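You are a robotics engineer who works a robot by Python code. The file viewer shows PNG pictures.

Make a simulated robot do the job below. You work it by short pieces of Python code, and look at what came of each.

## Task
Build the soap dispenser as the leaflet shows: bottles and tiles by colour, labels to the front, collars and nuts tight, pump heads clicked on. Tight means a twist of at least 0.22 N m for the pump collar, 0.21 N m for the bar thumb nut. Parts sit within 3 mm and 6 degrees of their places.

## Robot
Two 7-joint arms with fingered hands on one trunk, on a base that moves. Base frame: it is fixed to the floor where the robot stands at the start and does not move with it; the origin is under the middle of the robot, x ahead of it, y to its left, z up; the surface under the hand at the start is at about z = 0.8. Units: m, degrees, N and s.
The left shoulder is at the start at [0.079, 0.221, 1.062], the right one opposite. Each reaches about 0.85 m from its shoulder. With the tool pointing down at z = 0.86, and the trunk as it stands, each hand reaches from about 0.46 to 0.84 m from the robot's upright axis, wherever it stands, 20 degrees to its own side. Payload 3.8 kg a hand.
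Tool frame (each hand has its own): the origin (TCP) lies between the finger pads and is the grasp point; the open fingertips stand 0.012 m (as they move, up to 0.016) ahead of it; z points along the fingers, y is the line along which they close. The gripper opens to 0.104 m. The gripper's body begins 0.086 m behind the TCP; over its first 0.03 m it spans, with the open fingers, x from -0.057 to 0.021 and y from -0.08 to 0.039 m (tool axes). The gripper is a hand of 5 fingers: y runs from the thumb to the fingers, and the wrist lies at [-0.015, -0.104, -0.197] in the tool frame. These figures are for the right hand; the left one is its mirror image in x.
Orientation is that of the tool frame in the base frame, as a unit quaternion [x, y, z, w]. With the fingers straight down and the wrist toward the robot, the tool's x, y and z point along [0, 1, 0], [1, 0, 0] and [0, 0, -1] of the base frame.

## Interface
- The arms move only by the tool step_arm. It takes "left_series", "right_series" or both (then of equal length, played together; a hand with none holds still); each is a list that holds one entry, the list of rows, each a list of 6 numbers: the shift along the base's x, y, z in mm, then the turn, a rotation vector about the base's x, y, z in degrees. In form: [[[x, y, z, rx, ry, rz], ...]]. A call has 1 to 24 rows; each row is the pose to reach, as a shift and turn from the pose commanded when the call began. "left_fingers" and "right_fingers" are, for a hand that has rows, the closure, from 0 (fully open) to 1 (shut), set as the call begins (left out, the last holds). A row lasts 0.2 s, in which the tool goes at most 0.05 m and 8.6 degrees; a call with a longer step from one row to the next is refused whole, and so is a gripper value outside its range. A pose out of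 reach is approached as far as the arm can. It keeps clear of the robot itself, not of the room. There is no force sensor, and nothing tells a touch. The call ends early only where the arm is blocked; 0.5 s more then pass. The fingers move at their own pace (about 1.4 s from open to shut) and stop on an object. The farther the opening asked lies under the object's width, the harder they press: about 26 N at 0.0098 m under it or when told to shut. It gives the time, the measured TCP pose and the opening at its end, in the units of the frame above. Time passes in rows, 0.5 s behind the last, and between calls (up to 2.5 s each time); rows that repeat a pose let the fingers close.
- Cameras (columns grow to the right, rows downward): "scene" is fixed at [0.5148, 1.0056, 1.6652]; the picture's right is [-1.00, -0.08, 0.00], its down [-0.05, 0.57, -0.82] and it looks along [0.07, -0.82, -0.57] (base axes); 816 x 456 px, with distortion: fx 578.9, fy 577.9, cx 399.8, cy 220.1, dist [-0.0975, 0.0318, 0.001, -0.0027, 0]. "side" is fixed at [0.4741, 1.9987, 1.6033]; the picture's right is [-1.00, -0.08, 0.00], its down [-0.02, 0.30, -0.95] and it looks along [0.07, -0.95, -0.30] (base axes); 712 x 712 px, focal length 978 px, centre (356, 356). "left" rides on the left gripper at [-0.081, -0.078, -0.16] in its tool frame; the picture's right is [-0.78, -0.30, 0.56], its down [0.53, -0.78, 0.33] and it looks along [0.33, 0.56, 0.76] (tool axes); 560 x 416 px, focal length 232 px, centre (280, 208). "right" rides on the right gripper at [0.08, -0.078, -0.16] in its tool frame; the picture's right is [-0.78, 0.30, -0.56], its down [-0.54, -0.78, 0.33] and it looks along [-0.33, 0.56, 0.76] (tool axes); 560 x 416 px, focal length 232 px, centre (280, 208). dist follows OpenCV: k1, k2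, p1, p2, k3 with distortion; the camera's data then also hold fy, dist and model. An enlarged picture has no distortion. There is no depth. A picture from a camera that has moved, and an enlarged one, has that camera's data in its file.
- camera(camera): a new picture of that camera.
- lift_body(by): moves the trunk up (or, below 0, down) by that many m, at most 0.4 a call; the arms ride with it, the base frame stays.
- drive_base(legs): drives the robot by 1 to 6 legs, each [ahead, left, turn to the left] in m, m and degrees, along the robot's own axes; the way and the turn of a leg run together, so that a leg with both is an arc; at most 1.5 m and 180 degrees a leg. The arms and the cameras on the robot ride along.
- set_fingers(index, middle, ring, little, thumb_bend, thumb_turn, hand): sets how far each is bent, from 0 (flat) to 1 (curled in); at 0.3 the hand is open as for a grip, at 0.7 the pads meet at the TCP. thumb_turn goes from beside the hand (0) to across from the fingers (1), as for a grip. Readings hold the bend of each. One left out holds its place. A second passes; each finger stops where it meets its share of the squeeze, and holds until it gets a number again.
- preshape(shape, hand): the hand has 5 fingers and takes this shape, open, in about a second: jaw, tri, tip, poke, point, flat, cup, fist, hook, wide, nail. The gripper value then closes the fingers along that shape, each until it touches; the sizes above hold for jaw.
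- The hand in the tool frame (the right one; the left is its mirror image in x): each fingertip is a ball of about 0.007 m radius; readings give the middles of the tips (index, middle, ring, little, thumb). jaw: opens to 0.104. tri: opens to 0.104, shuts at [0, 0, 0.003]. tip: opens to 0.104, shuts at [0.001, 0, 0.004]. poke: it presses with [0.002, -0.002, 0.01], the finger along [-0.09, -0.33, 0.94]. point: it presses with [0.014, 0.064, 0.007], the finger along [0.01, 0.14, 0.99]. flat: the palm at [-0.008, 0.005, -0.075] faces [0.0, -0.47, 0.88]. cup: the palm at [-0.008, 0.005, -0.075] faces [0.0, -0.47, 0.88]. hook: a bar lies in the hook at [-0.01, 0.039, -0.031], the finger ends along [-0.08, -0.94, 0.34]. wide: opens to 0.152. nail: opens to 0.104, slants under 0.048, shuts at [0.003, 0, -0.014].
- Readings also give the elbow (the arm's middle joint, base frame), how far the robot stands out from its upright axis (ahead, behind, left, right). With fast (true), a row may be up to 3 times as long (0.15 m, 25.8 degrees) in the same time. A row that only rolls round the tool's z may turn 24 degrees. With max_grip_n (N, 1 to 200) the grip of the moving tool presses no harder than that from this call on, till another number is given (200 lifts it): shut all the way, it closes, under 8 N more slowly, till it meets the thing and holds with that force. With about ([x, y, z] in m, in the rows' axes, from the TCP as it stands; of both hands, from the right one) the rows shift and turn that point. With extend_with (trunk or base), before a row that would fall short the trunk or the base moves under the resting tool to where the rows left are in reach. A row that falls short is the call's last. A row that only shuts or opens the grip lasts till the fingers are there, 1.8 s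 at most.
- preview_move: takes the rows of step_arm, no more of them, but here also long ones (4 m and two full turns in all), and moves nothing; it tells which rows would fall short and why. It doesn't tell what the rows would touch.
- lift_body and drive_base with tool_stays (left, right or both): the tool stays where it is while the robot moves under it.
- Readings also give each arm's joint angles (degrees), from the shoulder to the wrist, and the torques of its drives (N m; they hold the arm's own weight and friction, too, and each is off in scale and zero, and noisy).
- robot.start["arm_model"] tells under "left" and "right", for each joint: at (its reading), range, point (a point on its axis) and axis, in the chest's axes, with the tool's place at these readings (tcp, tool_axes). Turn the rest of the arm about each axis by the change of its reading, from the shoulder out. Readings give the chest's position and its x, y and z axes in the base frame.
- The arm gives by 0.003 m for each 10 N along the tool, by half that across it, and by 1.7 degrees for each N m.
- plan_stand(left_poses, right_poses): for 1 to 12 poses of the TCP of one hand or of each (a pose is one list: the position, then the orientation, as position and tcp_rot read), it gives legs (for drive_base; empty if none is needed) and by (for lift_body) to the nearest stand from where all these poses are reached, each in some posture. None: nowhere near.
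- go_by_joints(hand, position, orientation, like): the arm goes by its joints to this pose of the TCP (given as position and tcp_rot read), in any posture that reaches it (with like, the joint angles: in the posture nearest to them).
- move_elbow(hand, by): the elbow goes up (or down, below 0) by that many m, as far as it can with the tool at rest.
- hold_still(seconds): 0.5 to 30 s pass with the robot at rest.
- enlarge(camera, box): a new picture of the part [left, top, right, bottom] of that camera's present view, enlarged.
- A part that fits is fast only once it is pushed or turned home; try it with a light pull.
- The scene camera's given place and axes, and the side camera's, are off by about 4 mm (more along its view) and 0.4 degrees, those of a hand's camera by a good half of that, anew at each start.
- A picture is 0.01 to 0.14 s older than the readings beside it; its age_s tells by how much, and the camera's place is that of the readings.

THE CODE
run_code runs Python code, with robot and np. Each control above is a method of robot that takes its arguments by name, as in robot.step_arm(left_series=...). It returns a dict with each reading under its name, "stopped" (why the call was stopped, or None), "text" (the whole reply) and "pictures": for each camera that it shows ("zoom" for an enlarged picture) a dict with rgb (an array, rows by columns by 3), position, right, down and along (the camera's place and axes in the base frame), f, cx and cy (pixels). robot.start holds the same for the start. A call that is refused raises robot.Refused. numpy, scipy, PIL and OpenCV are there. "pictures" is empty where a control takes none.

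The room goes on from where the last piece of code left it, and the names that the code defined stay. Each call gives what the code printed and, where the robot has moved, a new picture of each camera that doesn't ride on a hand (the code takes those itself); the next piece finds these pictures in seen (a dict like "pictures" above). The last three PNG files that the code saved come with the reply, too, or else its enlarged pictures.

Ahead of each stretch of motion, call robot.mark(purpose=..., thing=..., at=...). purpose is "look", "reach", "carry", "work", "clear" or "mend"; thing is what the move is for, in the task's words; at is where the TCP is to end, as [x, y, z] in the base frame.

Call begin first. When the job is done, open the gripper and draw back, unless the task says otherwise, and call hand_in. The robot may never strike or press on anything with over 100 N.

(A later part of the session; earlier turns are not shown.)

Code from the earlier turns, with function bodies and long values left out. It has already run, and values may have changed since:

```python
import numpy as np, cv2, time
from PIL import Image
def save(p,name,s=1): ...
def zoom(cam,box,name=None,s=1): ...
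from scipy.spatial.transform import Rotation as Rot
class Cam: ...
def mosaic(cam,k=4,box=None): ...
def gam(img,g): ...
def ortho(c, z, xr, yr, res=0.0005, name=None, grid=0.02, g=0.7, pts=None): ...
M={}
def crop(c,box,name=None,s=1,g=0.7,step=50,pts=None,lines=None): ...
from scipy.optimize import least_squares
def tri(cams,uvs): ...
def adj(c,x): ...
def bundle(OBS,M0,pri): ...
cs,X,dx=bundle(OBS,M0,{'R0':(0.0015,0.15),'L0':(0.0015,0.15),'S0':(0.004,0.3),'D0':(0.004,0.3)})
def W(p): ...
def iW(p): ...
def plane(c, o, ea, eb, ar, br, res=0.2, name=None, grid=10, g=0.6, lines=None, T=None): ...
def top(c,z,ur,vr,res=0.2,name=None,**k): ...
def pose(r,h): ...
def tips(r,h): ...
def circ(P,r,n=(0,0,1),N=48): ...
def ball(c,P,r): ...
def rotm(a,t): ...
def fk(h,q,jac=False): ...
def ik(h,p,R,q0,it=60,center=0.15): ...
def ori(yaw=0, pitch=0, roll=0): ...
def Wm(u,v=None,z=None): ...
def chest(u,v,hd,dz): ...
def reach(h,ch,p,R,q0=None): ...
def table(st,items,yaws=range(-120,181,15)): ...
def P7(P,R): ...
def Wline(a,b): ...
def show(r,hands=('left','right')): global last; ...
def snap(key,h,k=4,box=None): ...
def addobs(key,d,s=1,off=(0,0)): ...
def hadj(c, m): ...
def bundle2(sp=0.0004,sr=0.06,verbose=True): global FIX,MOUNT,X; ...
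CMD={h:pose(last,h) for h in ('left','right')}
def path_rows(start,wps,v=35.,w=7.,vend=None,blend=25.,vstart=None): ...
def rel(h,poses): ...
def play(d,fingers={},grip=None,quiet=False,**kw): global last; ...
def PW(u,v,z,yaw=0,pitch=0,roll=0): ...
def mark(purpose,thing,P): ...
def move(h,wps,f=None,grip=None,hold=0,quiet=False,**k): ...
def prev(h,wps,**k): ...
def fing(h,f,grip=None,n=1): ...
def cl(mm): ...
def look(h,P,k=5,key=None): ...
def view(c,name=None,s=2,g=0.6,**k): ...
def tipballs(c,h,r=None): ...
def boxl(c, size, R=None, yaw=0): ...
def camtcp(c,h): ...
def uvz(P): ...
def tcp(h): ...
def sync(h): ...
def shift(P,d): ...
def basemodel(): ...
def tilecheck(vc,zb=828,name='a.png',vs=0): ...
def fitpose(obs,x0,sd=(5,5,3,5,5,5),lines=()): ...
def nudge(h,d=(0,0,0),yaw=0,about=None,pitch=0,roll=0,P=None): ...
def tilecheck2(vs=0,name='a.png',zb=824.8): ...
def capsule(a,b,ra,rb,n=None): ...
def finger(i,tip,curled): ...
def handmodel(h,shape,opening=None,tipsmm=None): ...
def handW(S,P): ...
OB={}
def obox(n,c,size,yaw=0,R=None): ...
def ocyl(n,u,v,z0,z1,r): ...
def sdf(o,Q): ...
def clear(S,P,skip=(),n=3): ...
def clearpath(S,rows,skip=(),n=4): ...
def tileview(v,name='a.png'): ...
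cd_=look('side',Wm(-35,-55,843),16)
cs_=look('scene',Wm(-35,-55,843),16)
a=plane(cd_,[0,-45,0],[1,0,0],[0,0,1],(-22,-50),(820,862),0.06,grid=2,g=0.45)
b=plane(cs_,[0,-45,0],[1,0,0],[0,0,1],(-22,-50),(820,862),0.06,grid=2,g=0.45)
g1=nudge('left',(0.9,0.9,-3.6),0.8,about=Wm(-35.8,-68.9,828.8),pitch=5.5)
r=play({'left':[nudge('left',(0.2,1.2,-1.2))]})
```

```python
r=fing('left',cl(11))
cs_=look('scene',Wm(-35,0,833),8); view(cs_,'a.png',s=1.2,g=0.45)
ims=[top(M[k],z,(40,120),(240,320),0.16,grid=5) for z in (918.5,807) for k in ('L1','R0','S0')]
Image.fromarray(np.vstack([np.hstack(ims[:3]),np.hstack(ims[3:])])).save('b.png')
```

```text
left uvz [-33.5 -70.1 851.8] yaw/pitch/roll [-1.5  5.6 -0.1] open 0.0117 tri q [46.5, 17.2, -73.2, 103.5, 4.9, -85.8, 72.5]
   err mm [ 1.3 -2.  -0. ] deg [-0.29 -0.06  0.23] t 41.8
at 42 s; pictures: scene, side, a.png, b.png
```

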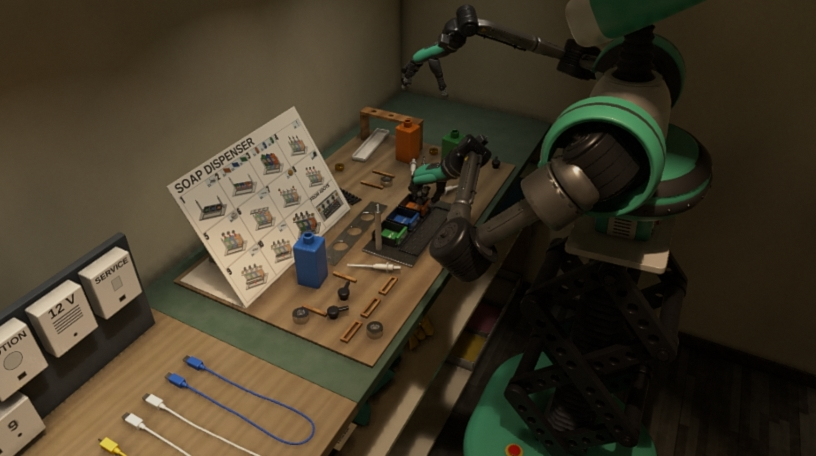

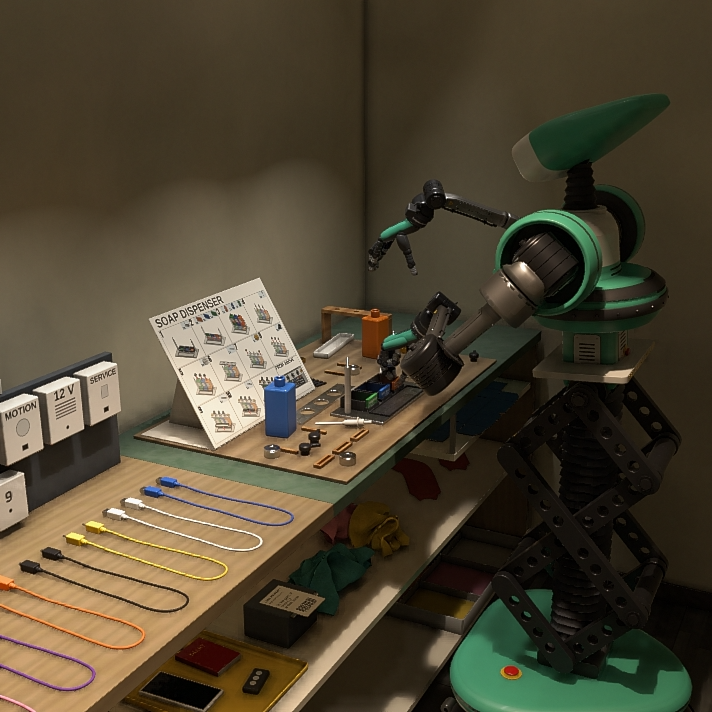

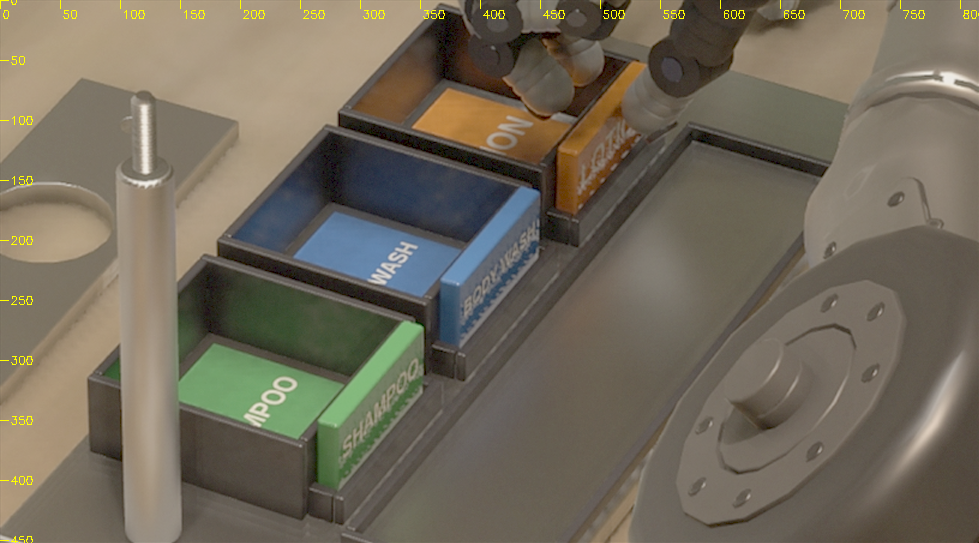

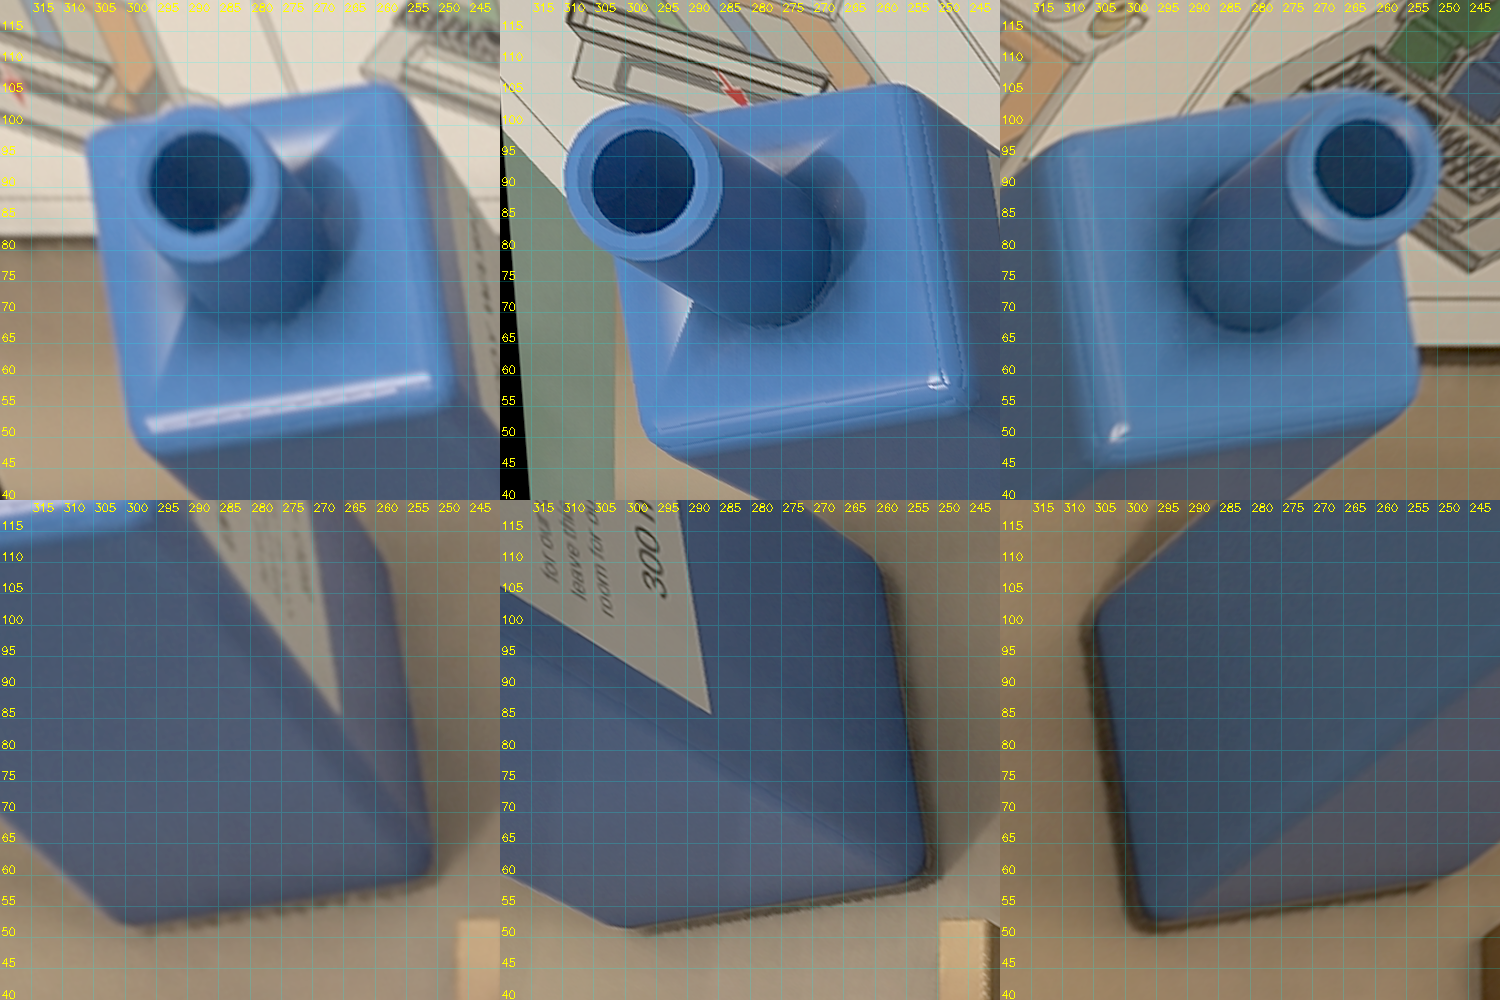

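```python
obox('b_blue',(79.5,279,862.5),(54,54,112),9.8)
g=PW(79.5,279,906,9.8)
wps=[PW(-36,-68,880,-1,4),PW(-50,-20,965,2),PW(40,240,985,8),PW(79.5,279,960,9.8),g]
rows=path_rows(CMD['left'],wps,blend=22,vend=8,v=40); print(len(rows),clearpath(handmodel('left','tri',80),rows[2:],('pockets','tiles')),clearpath(handmodel('left','tri',20),rows[:3],('pockets','tiles')))
prev('left',wps)
mark('reach','blue bottle',g)
r=play({'left':rows},{'left':cl(80)}); print(uvz(tcp('left')),r['left_fingertips'])
cl_=look('left',Wm(79.5,279,912),3); view(cl_,'a.png',s=1.5,lines=tipballs(cl_,'left')+[(l,(0,255,0)) for l in boxl(Wm(79.5,279,862.5),(54,54,112),yaw=9.8)]);
```

```text
15 [(10.7, 'b_blue', (0, -46, -13), 12), (12.2, 'b_blueN', (26, 9, -40), 12), (34.1, 'studL', (8, 46, 5), 4), (44.3, 'postL', (8, 46, 5), 4)] [(25.4, 'postR', (-11, 32, -46), 0), (29.6, 'studR', (-12, 29, -70), 0), (39.3, 'slots', (0, -15, 5), 0), (47.1, 'base', (0, -15, 5), 0)]
every row is in reach
left fingertips at the last pose, as now bent (base frame): [[0.798, 0.041, 0.902], [0.803, 0.058, 0.902], [0.786, 0.079, 0.964], [0.789, 0.09, 0.97], [0.775, 0.056, 0.903]]
left uvz [ 81.5 278.8 907.2] yaw/pitch/roll [ 9.8  0.1 -0.2] open 0.0814 tri q [41.9, 51.8, -40.1, 97.7, 37.0, -69.2, 42.9]
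   err mm [ 2.  -0.2  1.2] deg [-0.21 -0.15  0.01] t 45.2
[ 80.96 279.96 906.03   9.8    0.08  -0.2 ] [[-0.0089, 0.0472, 0.0038], [0.0092, 0.0469, 0.0046], [0.0248, -0.007, -0.0557], [0.0362, -0.0083, -0.0615], [0.0003, -0.0476, 0.002]]
at 45 s; pictures: scene, side, a.png
```

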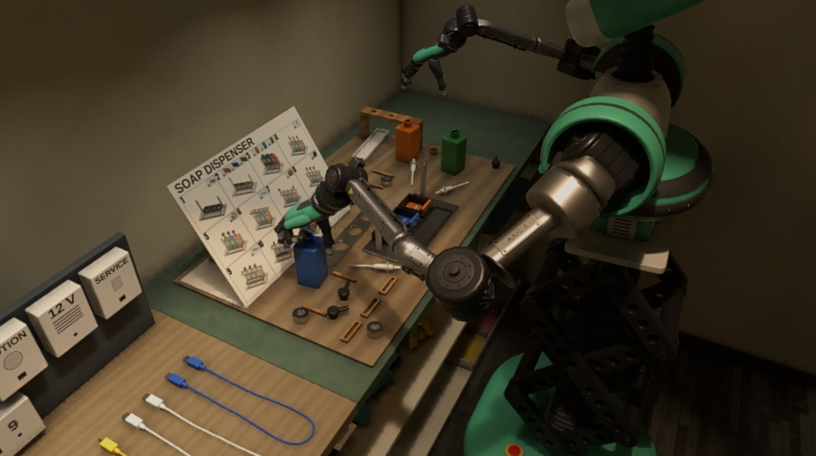

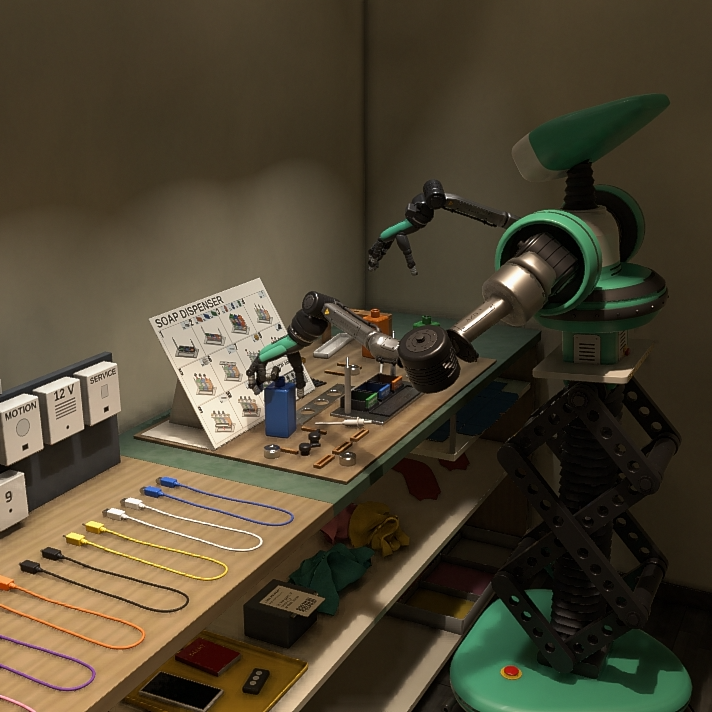

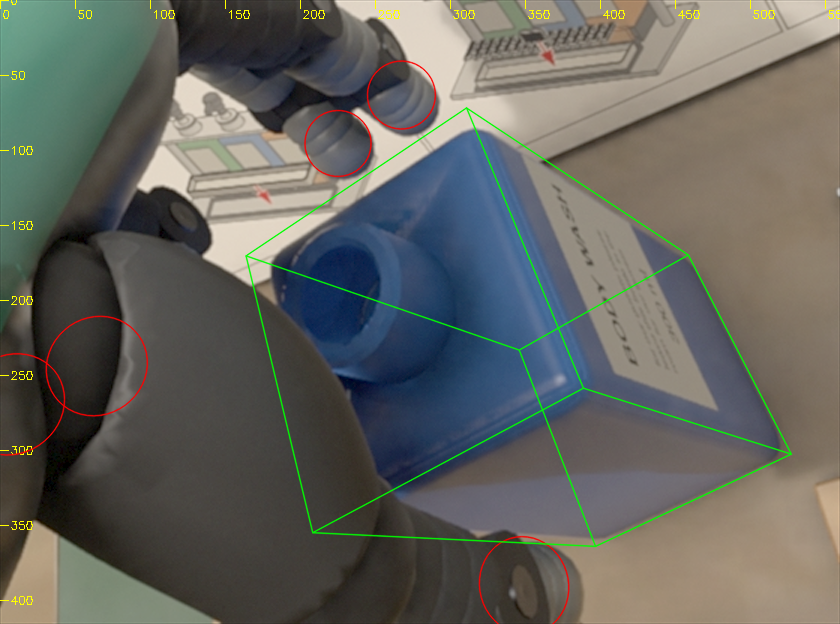

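```python
r=fing('left',1.0,grip=20); print(r['left_fingertips']); Pg=tcp('left'); print(uvz(Pg))
def boxspheres(size,c=(0,0,0),r=3,step=9):
    a,b,d=np.array(size)/2-r; g=lambda x: np.linspace(-x,x,max(2,int(2*x/step)+1))
    P=np.array([[x,y,z] for x in g(a) for y in g(b) for z in g(d) if (abs(x)>a-1e-6)+(abs(y)>b-1e-6)+(abs(z)>d-1e-6)>=1])
    return np.hstack([P+c,np.full((len(P),1),r)])
del OB['b_blue'],OB['b_blueN']; obox('bar',(90.8,81.3,810),(48,272,7),-1.9)
S=np.vstack([handmodel('left','tri',52),boxspheres((54,54,112),(0,-1,44))])
g=PW(-0.5,-1.2,949,-90)
wps=[PW(79.5,279,935,9.8),PW(75,225,972,-10),PW(72,60,972,-70),PW(40,2,965,-90),g]
rows=path_rows(CMD['left'],wps,blend=22,vend=6,v=35,w=7.5); print(len(rows),clearpath(S,rows[1:]))
prev('left',wps)
```

```text
left uvz [ 81.2 278.8 907.5] yaw/pitch/roll [ 9.8  0.1 -0.2] open 0.0481 tri q [41.9, 51.8, -40.1, 97.7, 36.9, -69.2, 43.0]
   err mm [ 1.7 -0.2  1.5] deg [-0.21 -0.15  0.01] t 47.1
[[-0.0089, 0.0292, 0.0041], [0.0095, 0.0293, 0.0038], [0.0244, -0.0065, -0.0566], [0.0372, -0.0082, -0.063], [-0.0007, -0.0349, 0.003]]
[ 80.75 279.85 906.3    9.82   0.1   -0.17]
18 [(8.3, 'tiles', (-24, -25, 97), 16), (10.5, 'pockets', (-24, -25, 97), 16), (26.2, 'slots', (-24, -25, 97), 16), (28.4, 'postL', (-24, -25, 48), 8)]
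every row is in reach
left fingertips at the last pose, as now bent (base frame): [[0.587, -0.198, 0.945], [0.603, -0.205, 0.945], [0.633, -0.178, 1.006], [0.644, -0.182, 1.012], [0.62, -0.143, 0.946]]
at 47 s; pictures: scene, side
```

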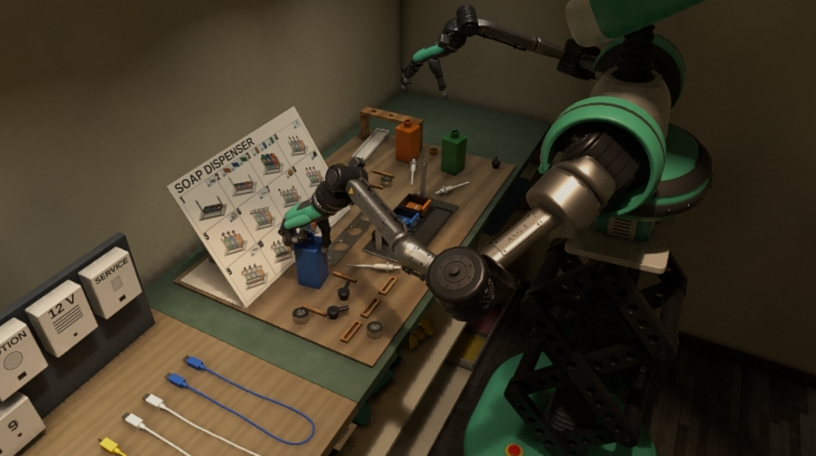

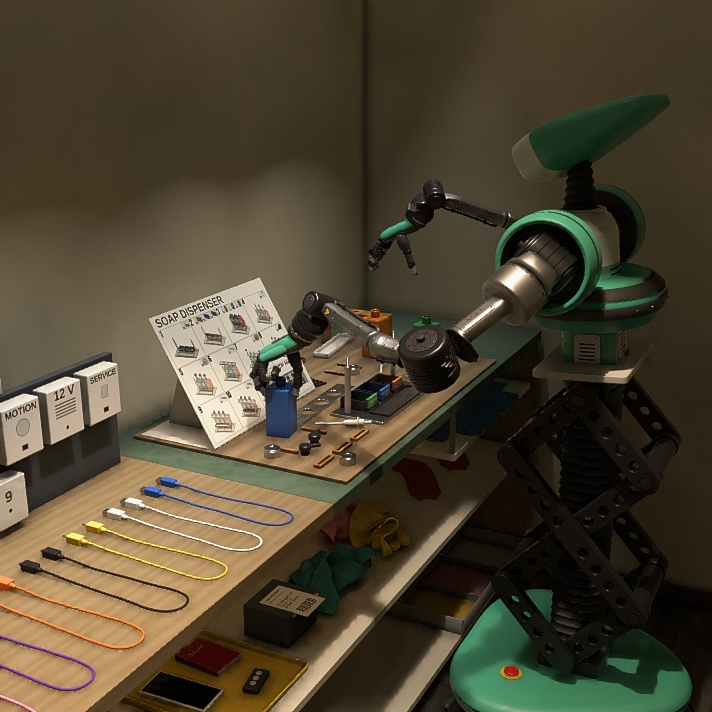

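```python
g=PW(-0.3,-2.5,948,-90); wps[-1]=g
mark('carry','blue bottle',g)
r=move('left',wps,blend=22,vend=6,v=35,w=7.5); print(uvz(tcp('left')),r['left_fingertips'],r['left_joint torques'],iW(r['left_elbow']))
cl_=look('left',Wm(0,10,870),3); view(cl_,'a.png',s=2,lines=basemodel())
cs_=look('scene',Wm(0,0,880),6); view(cs_,'b.png',s=1.2,g=0.5,lines=basemodel()); cd_=look('side',Wm(0,0,890),9); view(cd_,'c.png',s=1.2,g=0.5,lines=basemodel());
```

```text
left uvz [ -0.1  -4.  944.8] yaw/pitch/roll [-89.9   0.1   0. ] open 0.0443 tri q [57.1, 25.9, -50.4, 87.6, 80.4, -79.6, -43.8]
   err mm [ 0.2 -1.5 -3.2] deg [-0.11 -0.02  0.13] t 51.2
[ -0.1   -3.32 944.55 -89.76   0.04  -0.07] [[-0.0089, 0.0292, 0.0041], [0.0095, 0.0293, 0.0038], [0.0248, -0.0047, -0.0655], [0.0369, -0.0057, -0.07], [-0.0001, -0.0335, 0.0037]] [18.6, 0.63, 10.24, 5.24, 0.31, 0.54, -0.06] [-0.2286  0.3098  1.0681]
at 51 s; pictures: scene, side, a.png, b.png, c.png
```

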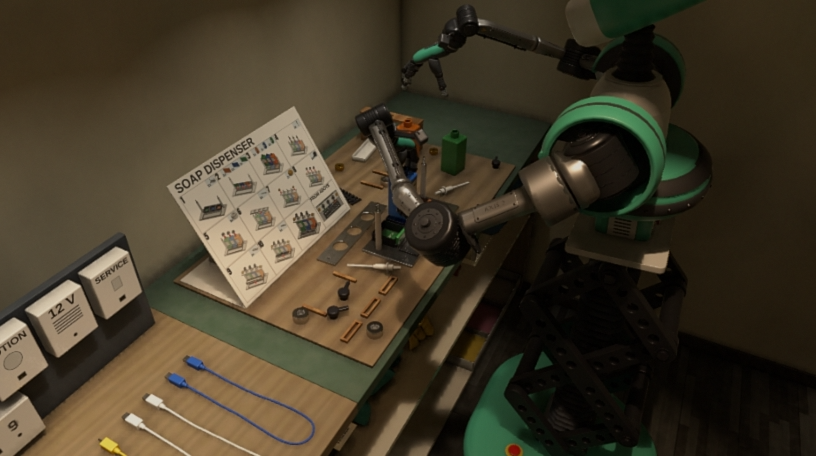

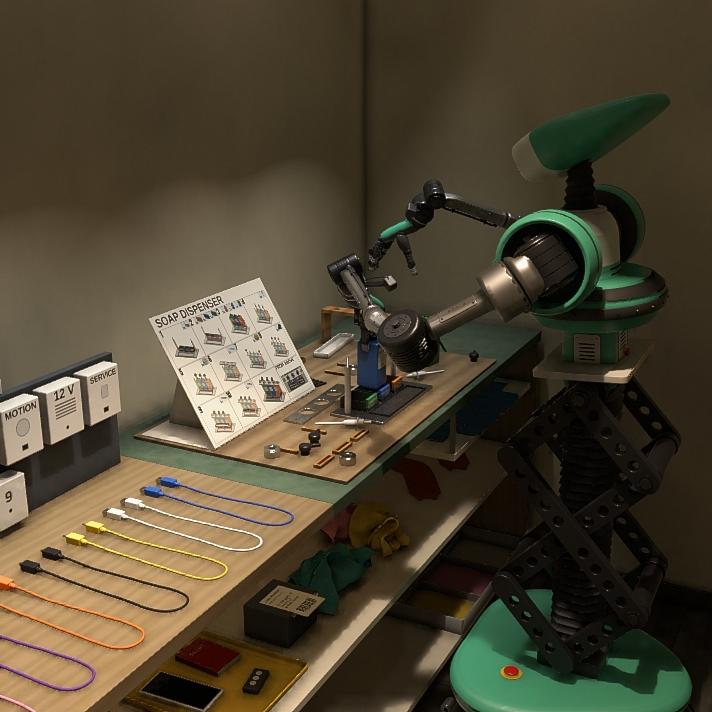

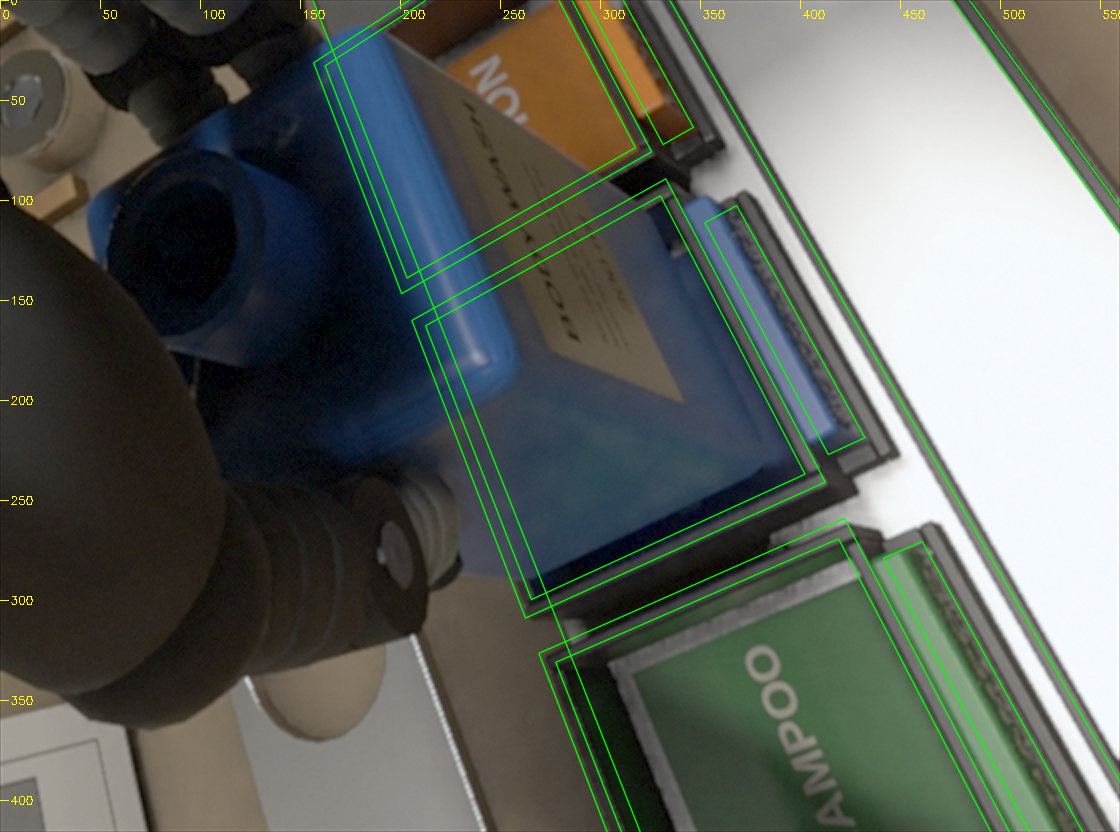

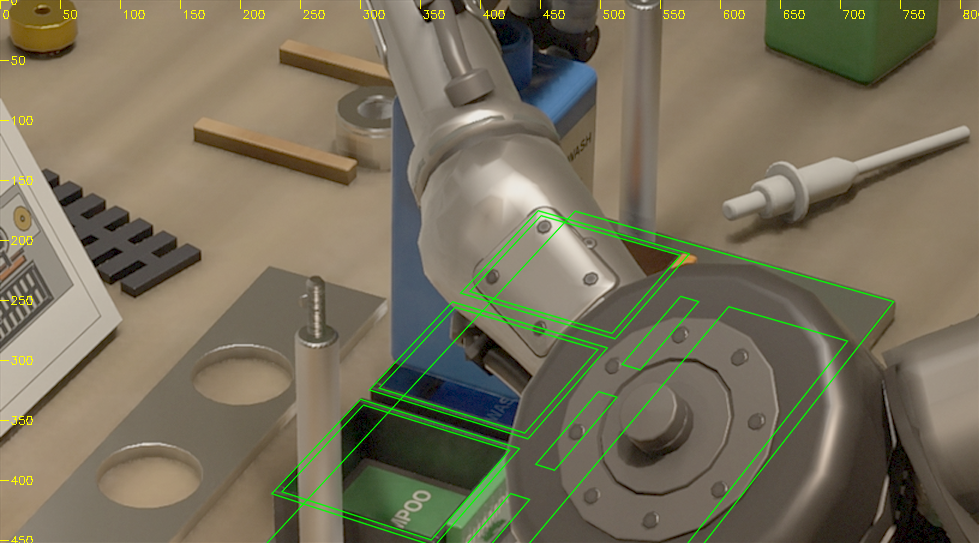

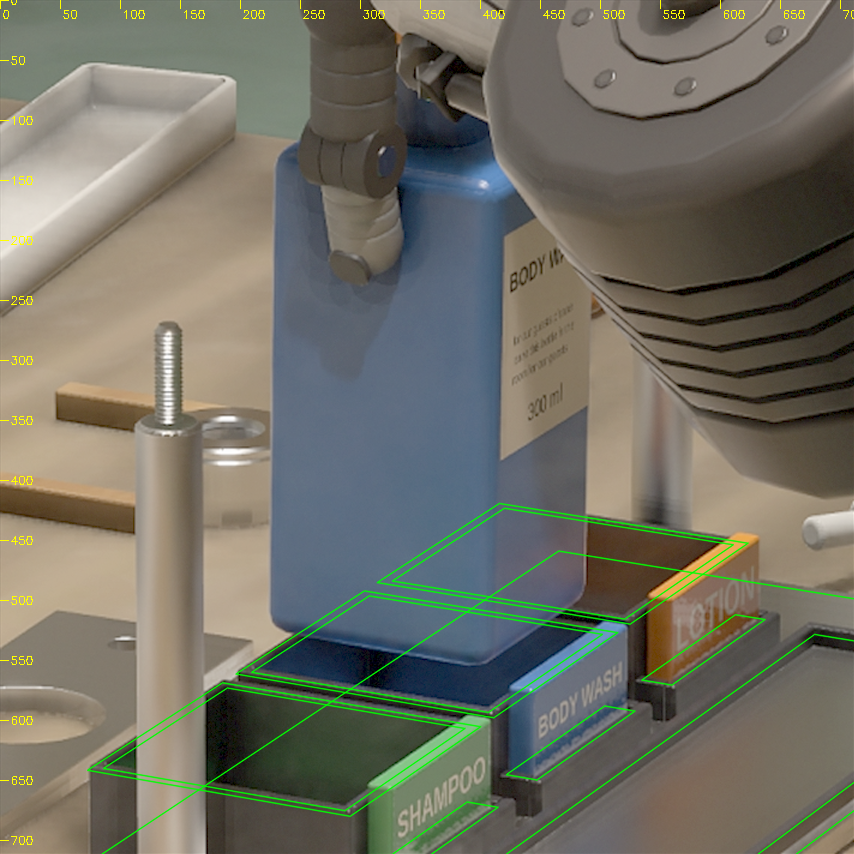

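```python
from scipy.spatial import ConvexHull
from scipy.ndimage import map_coordinates
def fib(n):
    i=np.arange(n)+0.5; ph=np.arccos(1-2*i/n); th=np.pi*(1+5**0.5)*i; return np.stack([np.cos(th)*np.sin(ph),np.sin(th)*np.sin(ph),np.cos(ph)],1)
def rbox(size,c=(0,0,0),r=1):
    a=np.array(size)/2-r; return np.vstack([np.array([x,y,z])*a+r*fib(150) for x in (-1,1) for y in (-1,1) for z in (-1,1)])+c
def ring(z,r,n=48,c=(0,0)):
    t=np.linspace(0,2*np.pi,n+1); return np.stack([c[0]+r*np.cos(t),c[1]+r*np.sin(t),np.full(n+1,z)],1)
def lathe(*zr): return np.vstack([ring(z,r)[:-1] for z,r in zr])
def TR(x): return np.array(x[:3],float),Rot.from_euler('ZXY',[x[3],x[5],-x[4]],degrees=True)
def xof(t,R): e=R.as_euler('ZXY',degrees=True); return np.r_[t,e[0],-e[2],e[1]]
def o2b(x,Q): t,R=TR(x); return W((t+R.apply(Q))/1000)
def samples(c,x,model,step=5,occ=None):
    hulls=[]; out=[]
    for Q in model.get('pieces',[]):
        uv=c.proj(o2b(x,Q)); hv=ConvexHull(uv).vertices; hulls.append((Q[hv],uv[hv],ConvexHull(uv).equations))
    chains=[(np.vstack([q,q[:1]]),i) for i,(q,_,_) in enumerate(hulls)]+[(np.array(q,float),-1) for q in model.get('curves',[])]
    for q,i in chains:
        uv=c.proj(o2b(x,q)); s=np.r_[0,np.cumsum(np.linalg.norm(np.diff(uv,axis=0),axis=1))]
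        if s[-1]<step: continue
        ss=np.arange(step/2,s[-1],step); Q=np.stack([np.interp(ss,s,q[:,k]) for k in range(3)],1)
        d=np.stack([np.interp(ss+1,s,uv[:,k])-np.interp(ss-1,s,uv[:,k]) for k in range(2)],1); d/=np.linalg.norm(d,axis=1)[:,None]+1e-9
        p=c.proj(o2b(x,Q)); ok=np.ones(len(p),bool)
        if i>=0:
            for j,(_,_,eq) in enumerate(hulls):
                if j!=i: ok&=(p@eq[:,:2].T+eq[:,2]).max(1)>1.5
        out.append(np.hstack([Q,p,np.stack([-d[:,1],d[:,0]],1)])[ok])
    A=np.vstack(out); H,Wd=c.img.shape[:2]; A=A[(A[:,3]>8)&(A[:,3]<Wd-8)&(A[:,4]>8)&(A[:,4]<H-8)]
    if occ is not None and len(A):
        D=o2b(x,A[:,:3])-c.pos; L=np.linalg.norm(D,axis=1); D/=L[:,None]; E=occ[:,:3]-c.pos; t=D@E.T; d2=(E*E).sum(1)-t*t
        A=A[~((d2<(occ[:,3]+0.0007)**2)&(t<L[:,None]+0.002)&(t>0.03)).any(1)]
    return A
def edgefit(cams,model,x0,sd=(3,3,3,3,3,3),occ=None,win=(2.5,1.5,1.0,0.7,0.6),name=None,s=1.5,g=0.55,thr=2.0,pad=40,quiet=False):
    x0=np.array(x0,float); x=x0.copy(); sd=np.maximum(np.array(sd,float),1e-4)
    G=[cv2.GaussianBlur(np.sqrt(c.img.astype(np.float32)/255)*255,(0,0),0.9) for c in cams]
    for wmm in win:
        D=[]
        for c,I in zip(cams,G):
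            k=c.f/np.linalg.norm(o2b(x,np.zeros(3))-c.pos)/1000; A=samples(c,x,model,max(3,k*1.0),occ)
            if not len(A): D.append(None); continue
            w=max(2.0,wmm*k); t=np.arange(-w-1,w+1.01,0.25); xy=A[:,None,3:5]+t[None,:,None]*A[:,None,5:7]-0.5; tg=np.stack([A[:,6],-A[:,5]],1)[:,None,:]
            pr=sum(np.stack([map_coordinates(I[...,ch],[(xy+o*tg)[...,1],(xy+o*tg)[...,0]],order=1,mode='nearest') for ch in range(3)],-1) for o in (-1.5,0,1.5))/3
            gr=np.linalg.norm(pr[:,8:]-pr[:,:-8],axis=-1)/2; tt=t[4:-4]; j=(gr*np.exp(-0.5*(tt/w/1.2)**2)).argmax(1); m=gr[np.arange(len(j)),j]
            ok=(m>thr)&(j>0)&(j<len(tt)-1); A=A[ok]; D.append((A,A[:,3:5]+tt[j[ok]][:,None]*A[:,5:7],k))
        def res(x):
            r=[((c.proj(o2b(x,d[0][:,:3]))-d[1])*d[0][:,5:7]).sum(1)/d[2]/(0.35*wmm) for c,d in zip(cams,D) if d is not None]
            r=np.concatenate(r); r=np.sign(r)*np.sqrt(np.log1p(r*r))*0.5
            return np.r_[r,(x-x0)/sd]
        so=least_squares(res,x,x_scale=np.minimum(sd,1)); x=so.x
    if not quiet: print('fit',np.round(x,2),'sd',np.round(np.sqrt(np.diag(np.linalg.inv(so.jac.T@so.jac))),2),'n',[0 if d is None else len(d[0]) for d in D])
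    if name: drawfit(cams,model,x,name,occ,g,pad)
    return x
def drawfit(cams,model,x,name,occ=None,g=0.55,pad=40,H=520,lines=None):
    ims=[]
    for c in cams:
        A=samples(c,x,model,4,occ); uv=c.proj(o2b(x,np.vstack(model.get('pieces',[])+model.get('curves',[]))))
        lo=np.maximum(uv.min(0)-pad,0).astype(int); hi=np.minimum(uv.max(0)+pad,c.img.shape[1::-1]).astype(int); s=min(H/(hi[1]-lo[1]),1.3*H/(hi[0]-lo[0]))
        im=crop(c,[lo[0],lo[1],hi[0],hi[1]],s=s,g=g,step=0,lines=lines)
        for p in (A[:,3:5]-lo)*s-0.5: cv2.circle(im,(int(p[0]*16),int(p[1]*16)),12,(255,0,0),-1,cv2.LINE_AA,4)
        ims.append(np.pad(im,((0,max(0,H-im.shape[0])),(0,4),(0,0)))[:H])
    Image.fromarray(np.hstack(ims)).save(name)
def occl(h): return handW(handmodel(h,None,tipsmm=np.array(last[h+'_fingertips'])*1000),tcp(h))
BOTTLE={'pieces':[rbox((54,54,112),(0,0,56),4),lathe((111,11.5),(128.4,11.5))],'curves':[ring(128.4,7.8)]}
x=edgefit([cl_,cd_],BOTTLE,(0,-1,845,0,0,0),(3,3,1.5,3,2,2),occl('left'),name='a.png')
```

```text
fit [ -0.3    0.31 846.8    1.3    1.29  -0.16] sd [0.07 0.07 0.07 0.14 0.05 0.04] n [243, 274]
at 51 s; pictures: a.png
```

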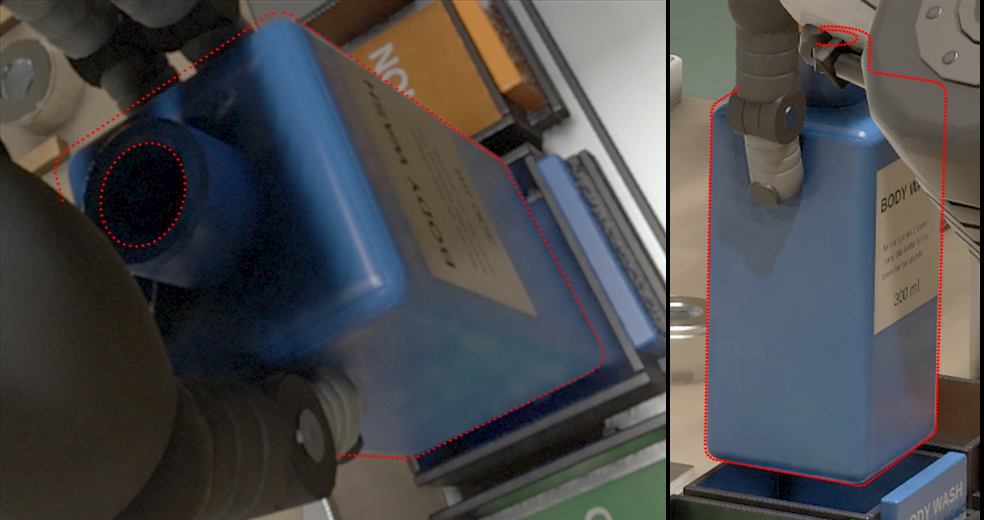

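```python
def resid(cams,model,x,occ=None,wmm=1.5):
    out=[]
    for c in cams:
        I=cv2.GaussianBlur(np.sqrt(c.img.astype(np.float32)/255)*255,(0,0),0.9); k=c.f/np.linalg.norm(o2b(x,np.zeros(3))-c.pos)/1000; A=samples(c,x,model,3,occ)
        t=np.arange(-wmm*k-1,wmm*k+1.01,0.25); xy=A[:,None,3:5]+t[None,:,None]*A[:,None,5:7]-0.5
        pr=np.stack([map_coordinates(I[...,ch],[xy[...,1],xy[...,0]],order=1,mode='nearest') for ch in range(3)],-1); gr=np.linalg.norm(pr[:,8:]-pr[:,:-8],axis=-1)
        out.append(np.median(t[4:-4][gr.argmax(1)])/k)
    return np.round(out,2)
cams=[M[k] for k in ('L1','R0','S0','D0')]
for w,H_,rr in ((54,112,4),(53,112,4),(52,112,4),(52,111,4),(52.5,111.5,3)):
    Bm={'pieces':[rbox((w,w,H_),(0,0,H_/2),rr),lathe((H_-1,11.5),(128.4,11.5))],'curves':[]}
    xb=edgefit(cams,Bm,(79.5,279,806.5,9.8,0,0),(2,2,0.3,3,0.01,0.01),quiet=True); print(w,H_,rr,np.round(xb,2),resid(cams,Bm,xb))
BOTTLE={'pieces':[rbox((52.6,52.6,112),(0,0,56),3.5),lathe((111,11.5),(128.4,11.5))],'curves':[ring(128.4,7.8)]}
xb=edgefit(cams,BOTTLE,(79.5,279,806.5,9.8,0,0),(2,2,0.3,3,0.01,0.01)); drawfit(cams[:3],BOTTLE,xb,'a.png')
cams=[M[k] for k in ('R1','R0','S0')]
XG=edgefit(cams,BOTTLE,(-4.5,-313.7,806.5,-10,0,0),(2,2,0.3,5,0.01,0.01),name='b.png')
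XO=edgefit(cams,BOTTLE,(142,-309.8,806.5,-8,0,0),(2,2,0.3,5,0.01,0.01),name='c.png')
x=edgefit([cl_,cd_],BOTTLE,(0,-1,845,0,0,0),(3,3,1.5,3,2,2),occl('left'))
```

```text
54 112 4 [ 79.3  278.85 806.48  12.05  -0.     0.  ] [ 0.66  0.57  0.22 -0.05]
53 112 4 [ 79.51 278.43 805.58   9.43  -0.01  -0.01] [-0.02 -0.16  0.03 -0.05]
52 112 4 [ 78.92 279.24 806.33   7.03  -0.    -0.  ] [-0.42 -0.53 -0.26 -0.14]
52 111 4 [ 78.94 279.22 806.56   6.77  -0.     0.  ] [-0.69 -0.53 -0.35 -0.23]
52.5 111.5 3 [ 79.51 278.39 805.76   9.39  -0.01  -0.  ] [-0.02 -0.16  0.13 -0.05]
fit [ 79.46 278.48 805.83   9.03  -0.01  -0.  ] sd [0.02 0.03 0.03 0.09 0.01 0.01] n [243, 434, 345, 363]
fit [  -5.22 -313.19  806.26  -11.17   -0.01    0.  ] sd [0.03 0.05 0.07 0.09 0.01 0.01] n [301, 334, 265]
fit [ 141.56 -310.14  806.32   -8.66   -0.      0.  ] sd [0.05 0.06 0.08 0.12 0.01 0.01] n [273, 213, 246]
fit [ -1.01   1.05 847.01  -0.52   0.77  -0.17] sd [0.07 0.07 0.07 0.14 0.05 0.06] n [263, 290]
at 51 s; pictures: a.png, b.png, c.png
```

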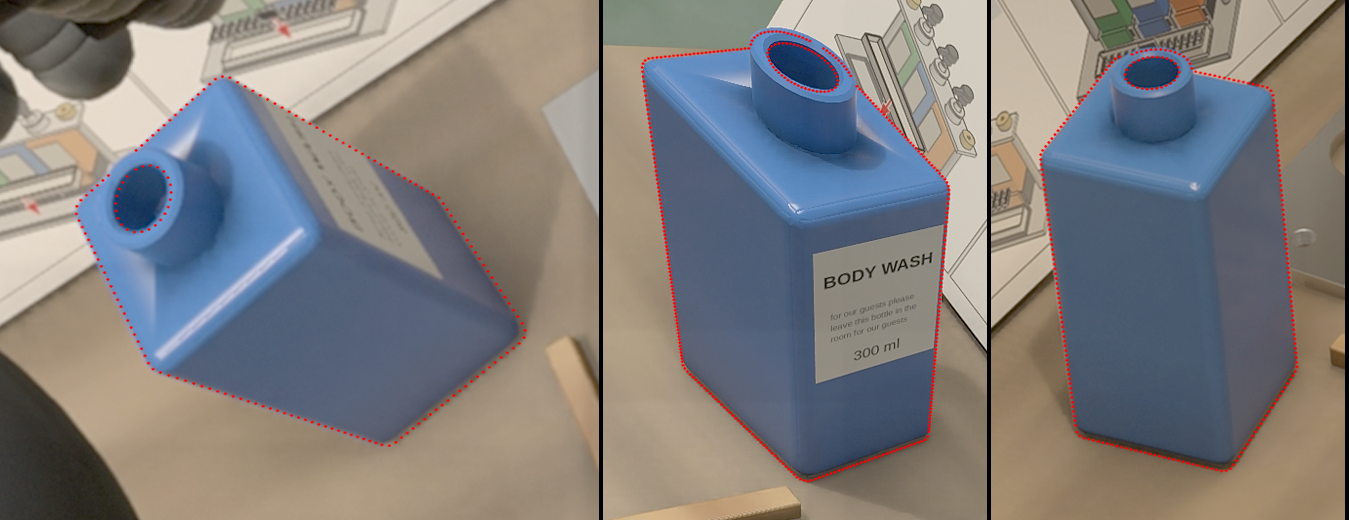

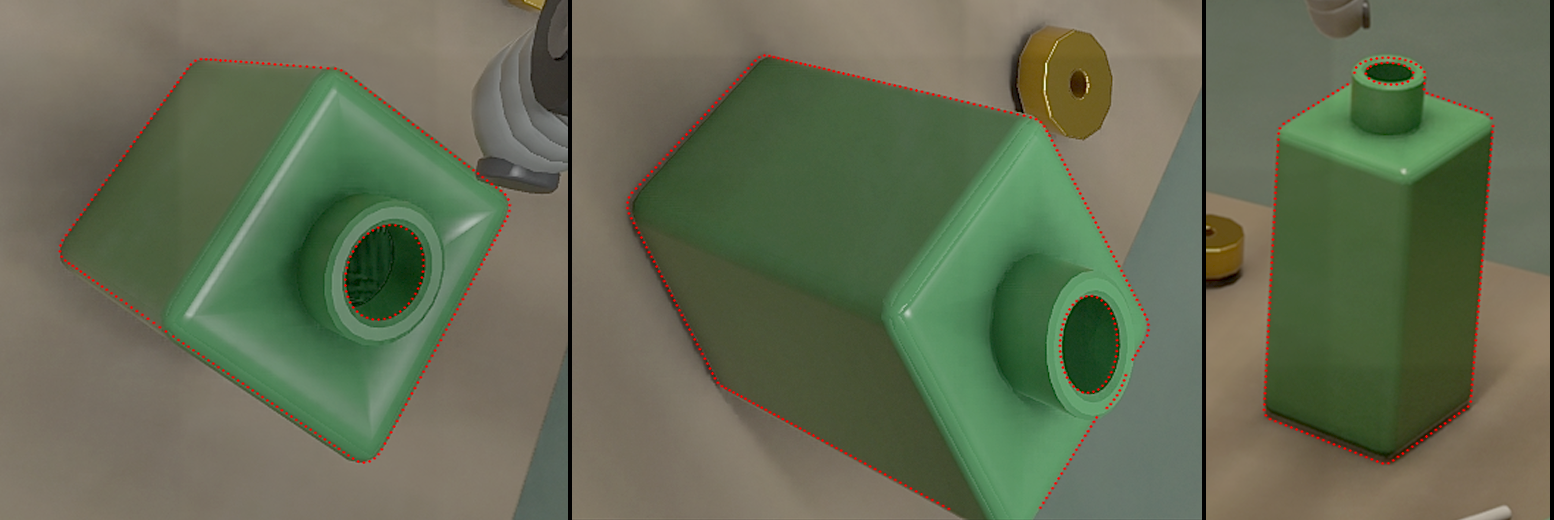

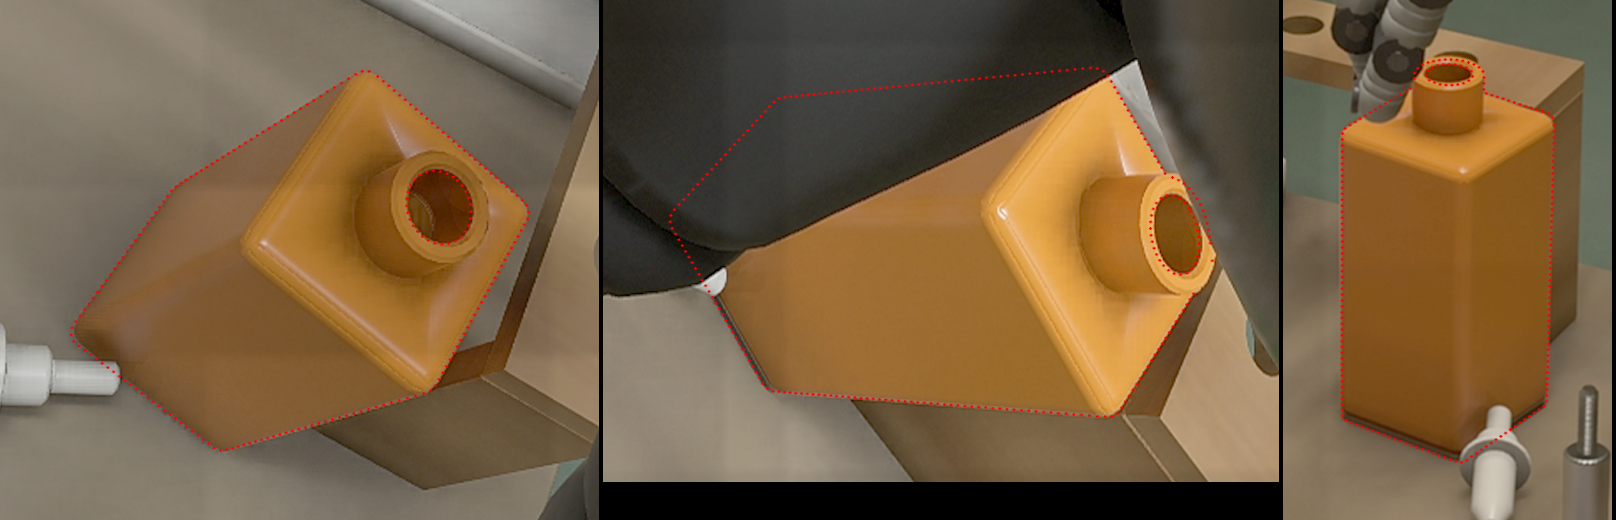

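```python
r=move('left',[nudge('left',(0.6,-0.6,-34.0),pitch=-0.6,about=Wm(0,0,847))],v=14,vend=3); print(uvz(tcp('left')),r['left_joint torques'])
cl_=look('left',Wm(0,10,860),3); cd_=look('side',Wm(0,0,870),9)
x=edgefit([cl_,cd_],BOTTLE,(-0.3,0,814.5,0,0,0),(3,3,1.5,3,2,2),occl('left'),name='a.png')
```

```text
left uvz [  1.6  -3.7 914.5] yaw/pitch/roll [-89.9   0.2  -0.7] open 0.0445 tri q [54.8, 25.2, -51.2, 84.9, 79.6, -77.3, -46.8]
   err mm [ 0.3 -0.6  0.5] deg [-0.25  0.05  0.13] t 52.4
[  1.41  -2.9  912.22 -89.83   0.13  -0.54] [16.31, 1.29, 8.97, 5.18, 0.16, 0.48, -0.11]
fit [  0.6    0.07 814.17  -1.21   0.74  -0.51] sd [0.07 0.09 0.09 0.15 0.05 0.05] n [241, 273]
at 52 s; pictures: scene, side, a.png
```

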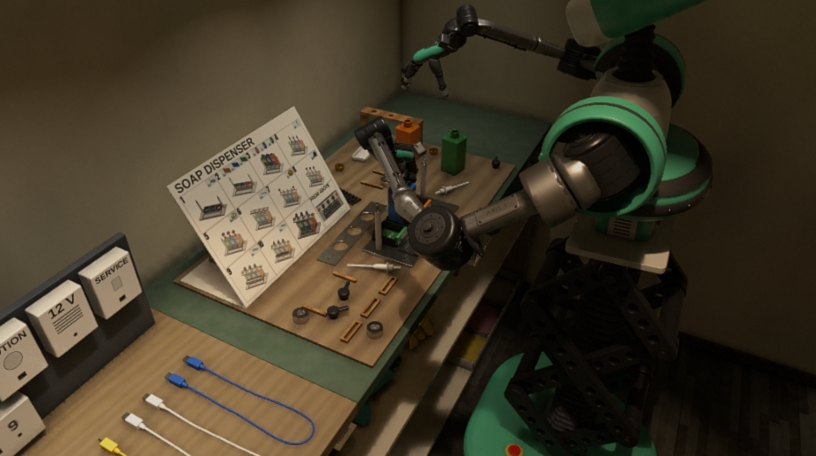

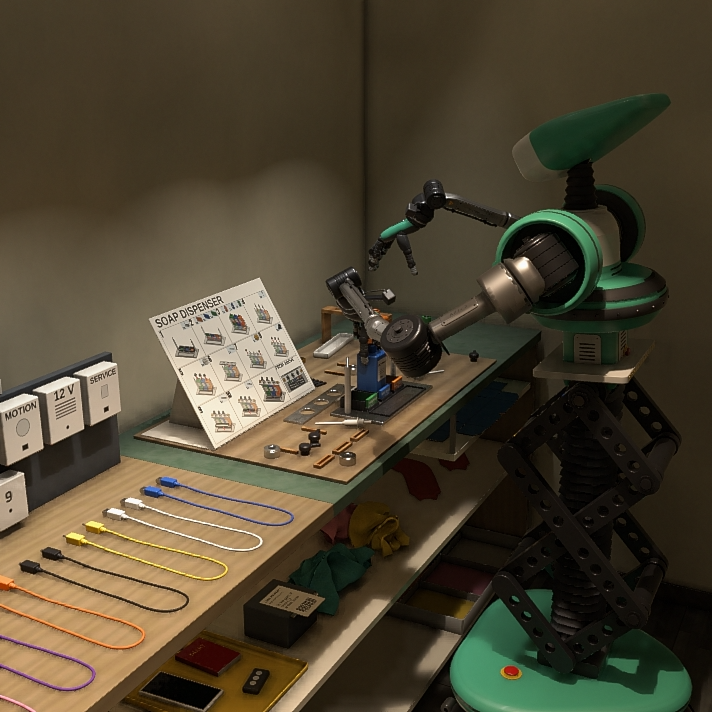

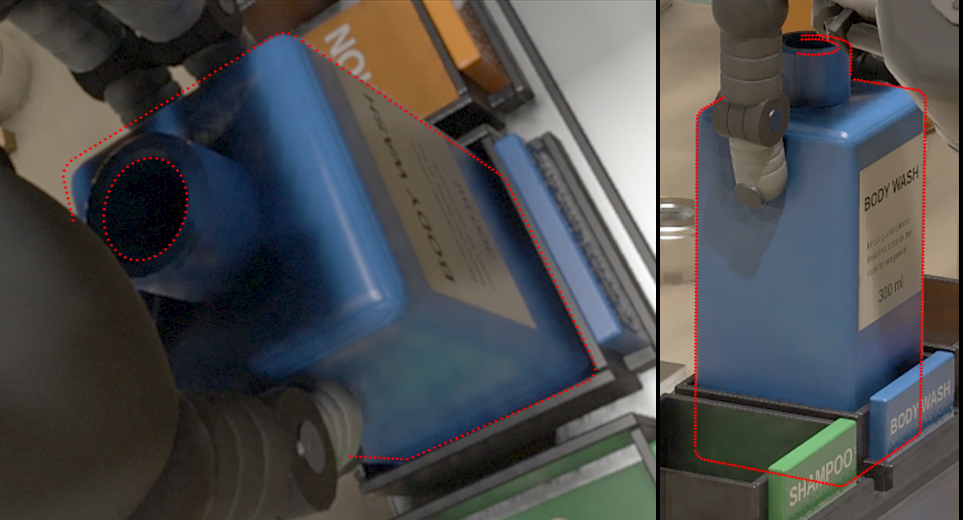

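```python
def axisview(c,top_,tip,name=None,res=0.1):
    a=np.array(top_)-tip; L=np.linalg.norm(a); a/=L; d=iW(c.pos)*1000-(np.array(top_)+tip)/2; n=np.cross(a,d); n/=np.linalg.norm(n)
    return plane(c,top_,-a,n,(-5,135),(-17,17),res,name,grid=5)
PT={i:(iW(X['p%dtop'%i])*1000,iW(X['p%dtip'%i])*1000) for i in (1,2,3)}
for i in PT: print(i,PT[i],np.linalg.norm(PT[i][0]-PT[i][1]))
Image.fromarray(np.vstack([axisview(M['R1'],*PT[2]),axisview(M['R1'],*PT[3]),axisview(M['S0'],*PT[1])])).save('a.png')
```

```text
1 (array([-81.484 , 165.1113, 822.8032]), array([ 37.608 , 200.9405, 810.4973])) 124.97231122473988
2 (array([ -22.7485, -154.8224,  823.1165]), array([ -74.614 , -267.8631,  810.9598])) 124.96402243887442
3 (array([ 112.362 , -293.7288,  822.3679]), array([  61.4723, -179.1257,  811.3057])) 125.88096198723008
at 52 s; pictures: a.png
```

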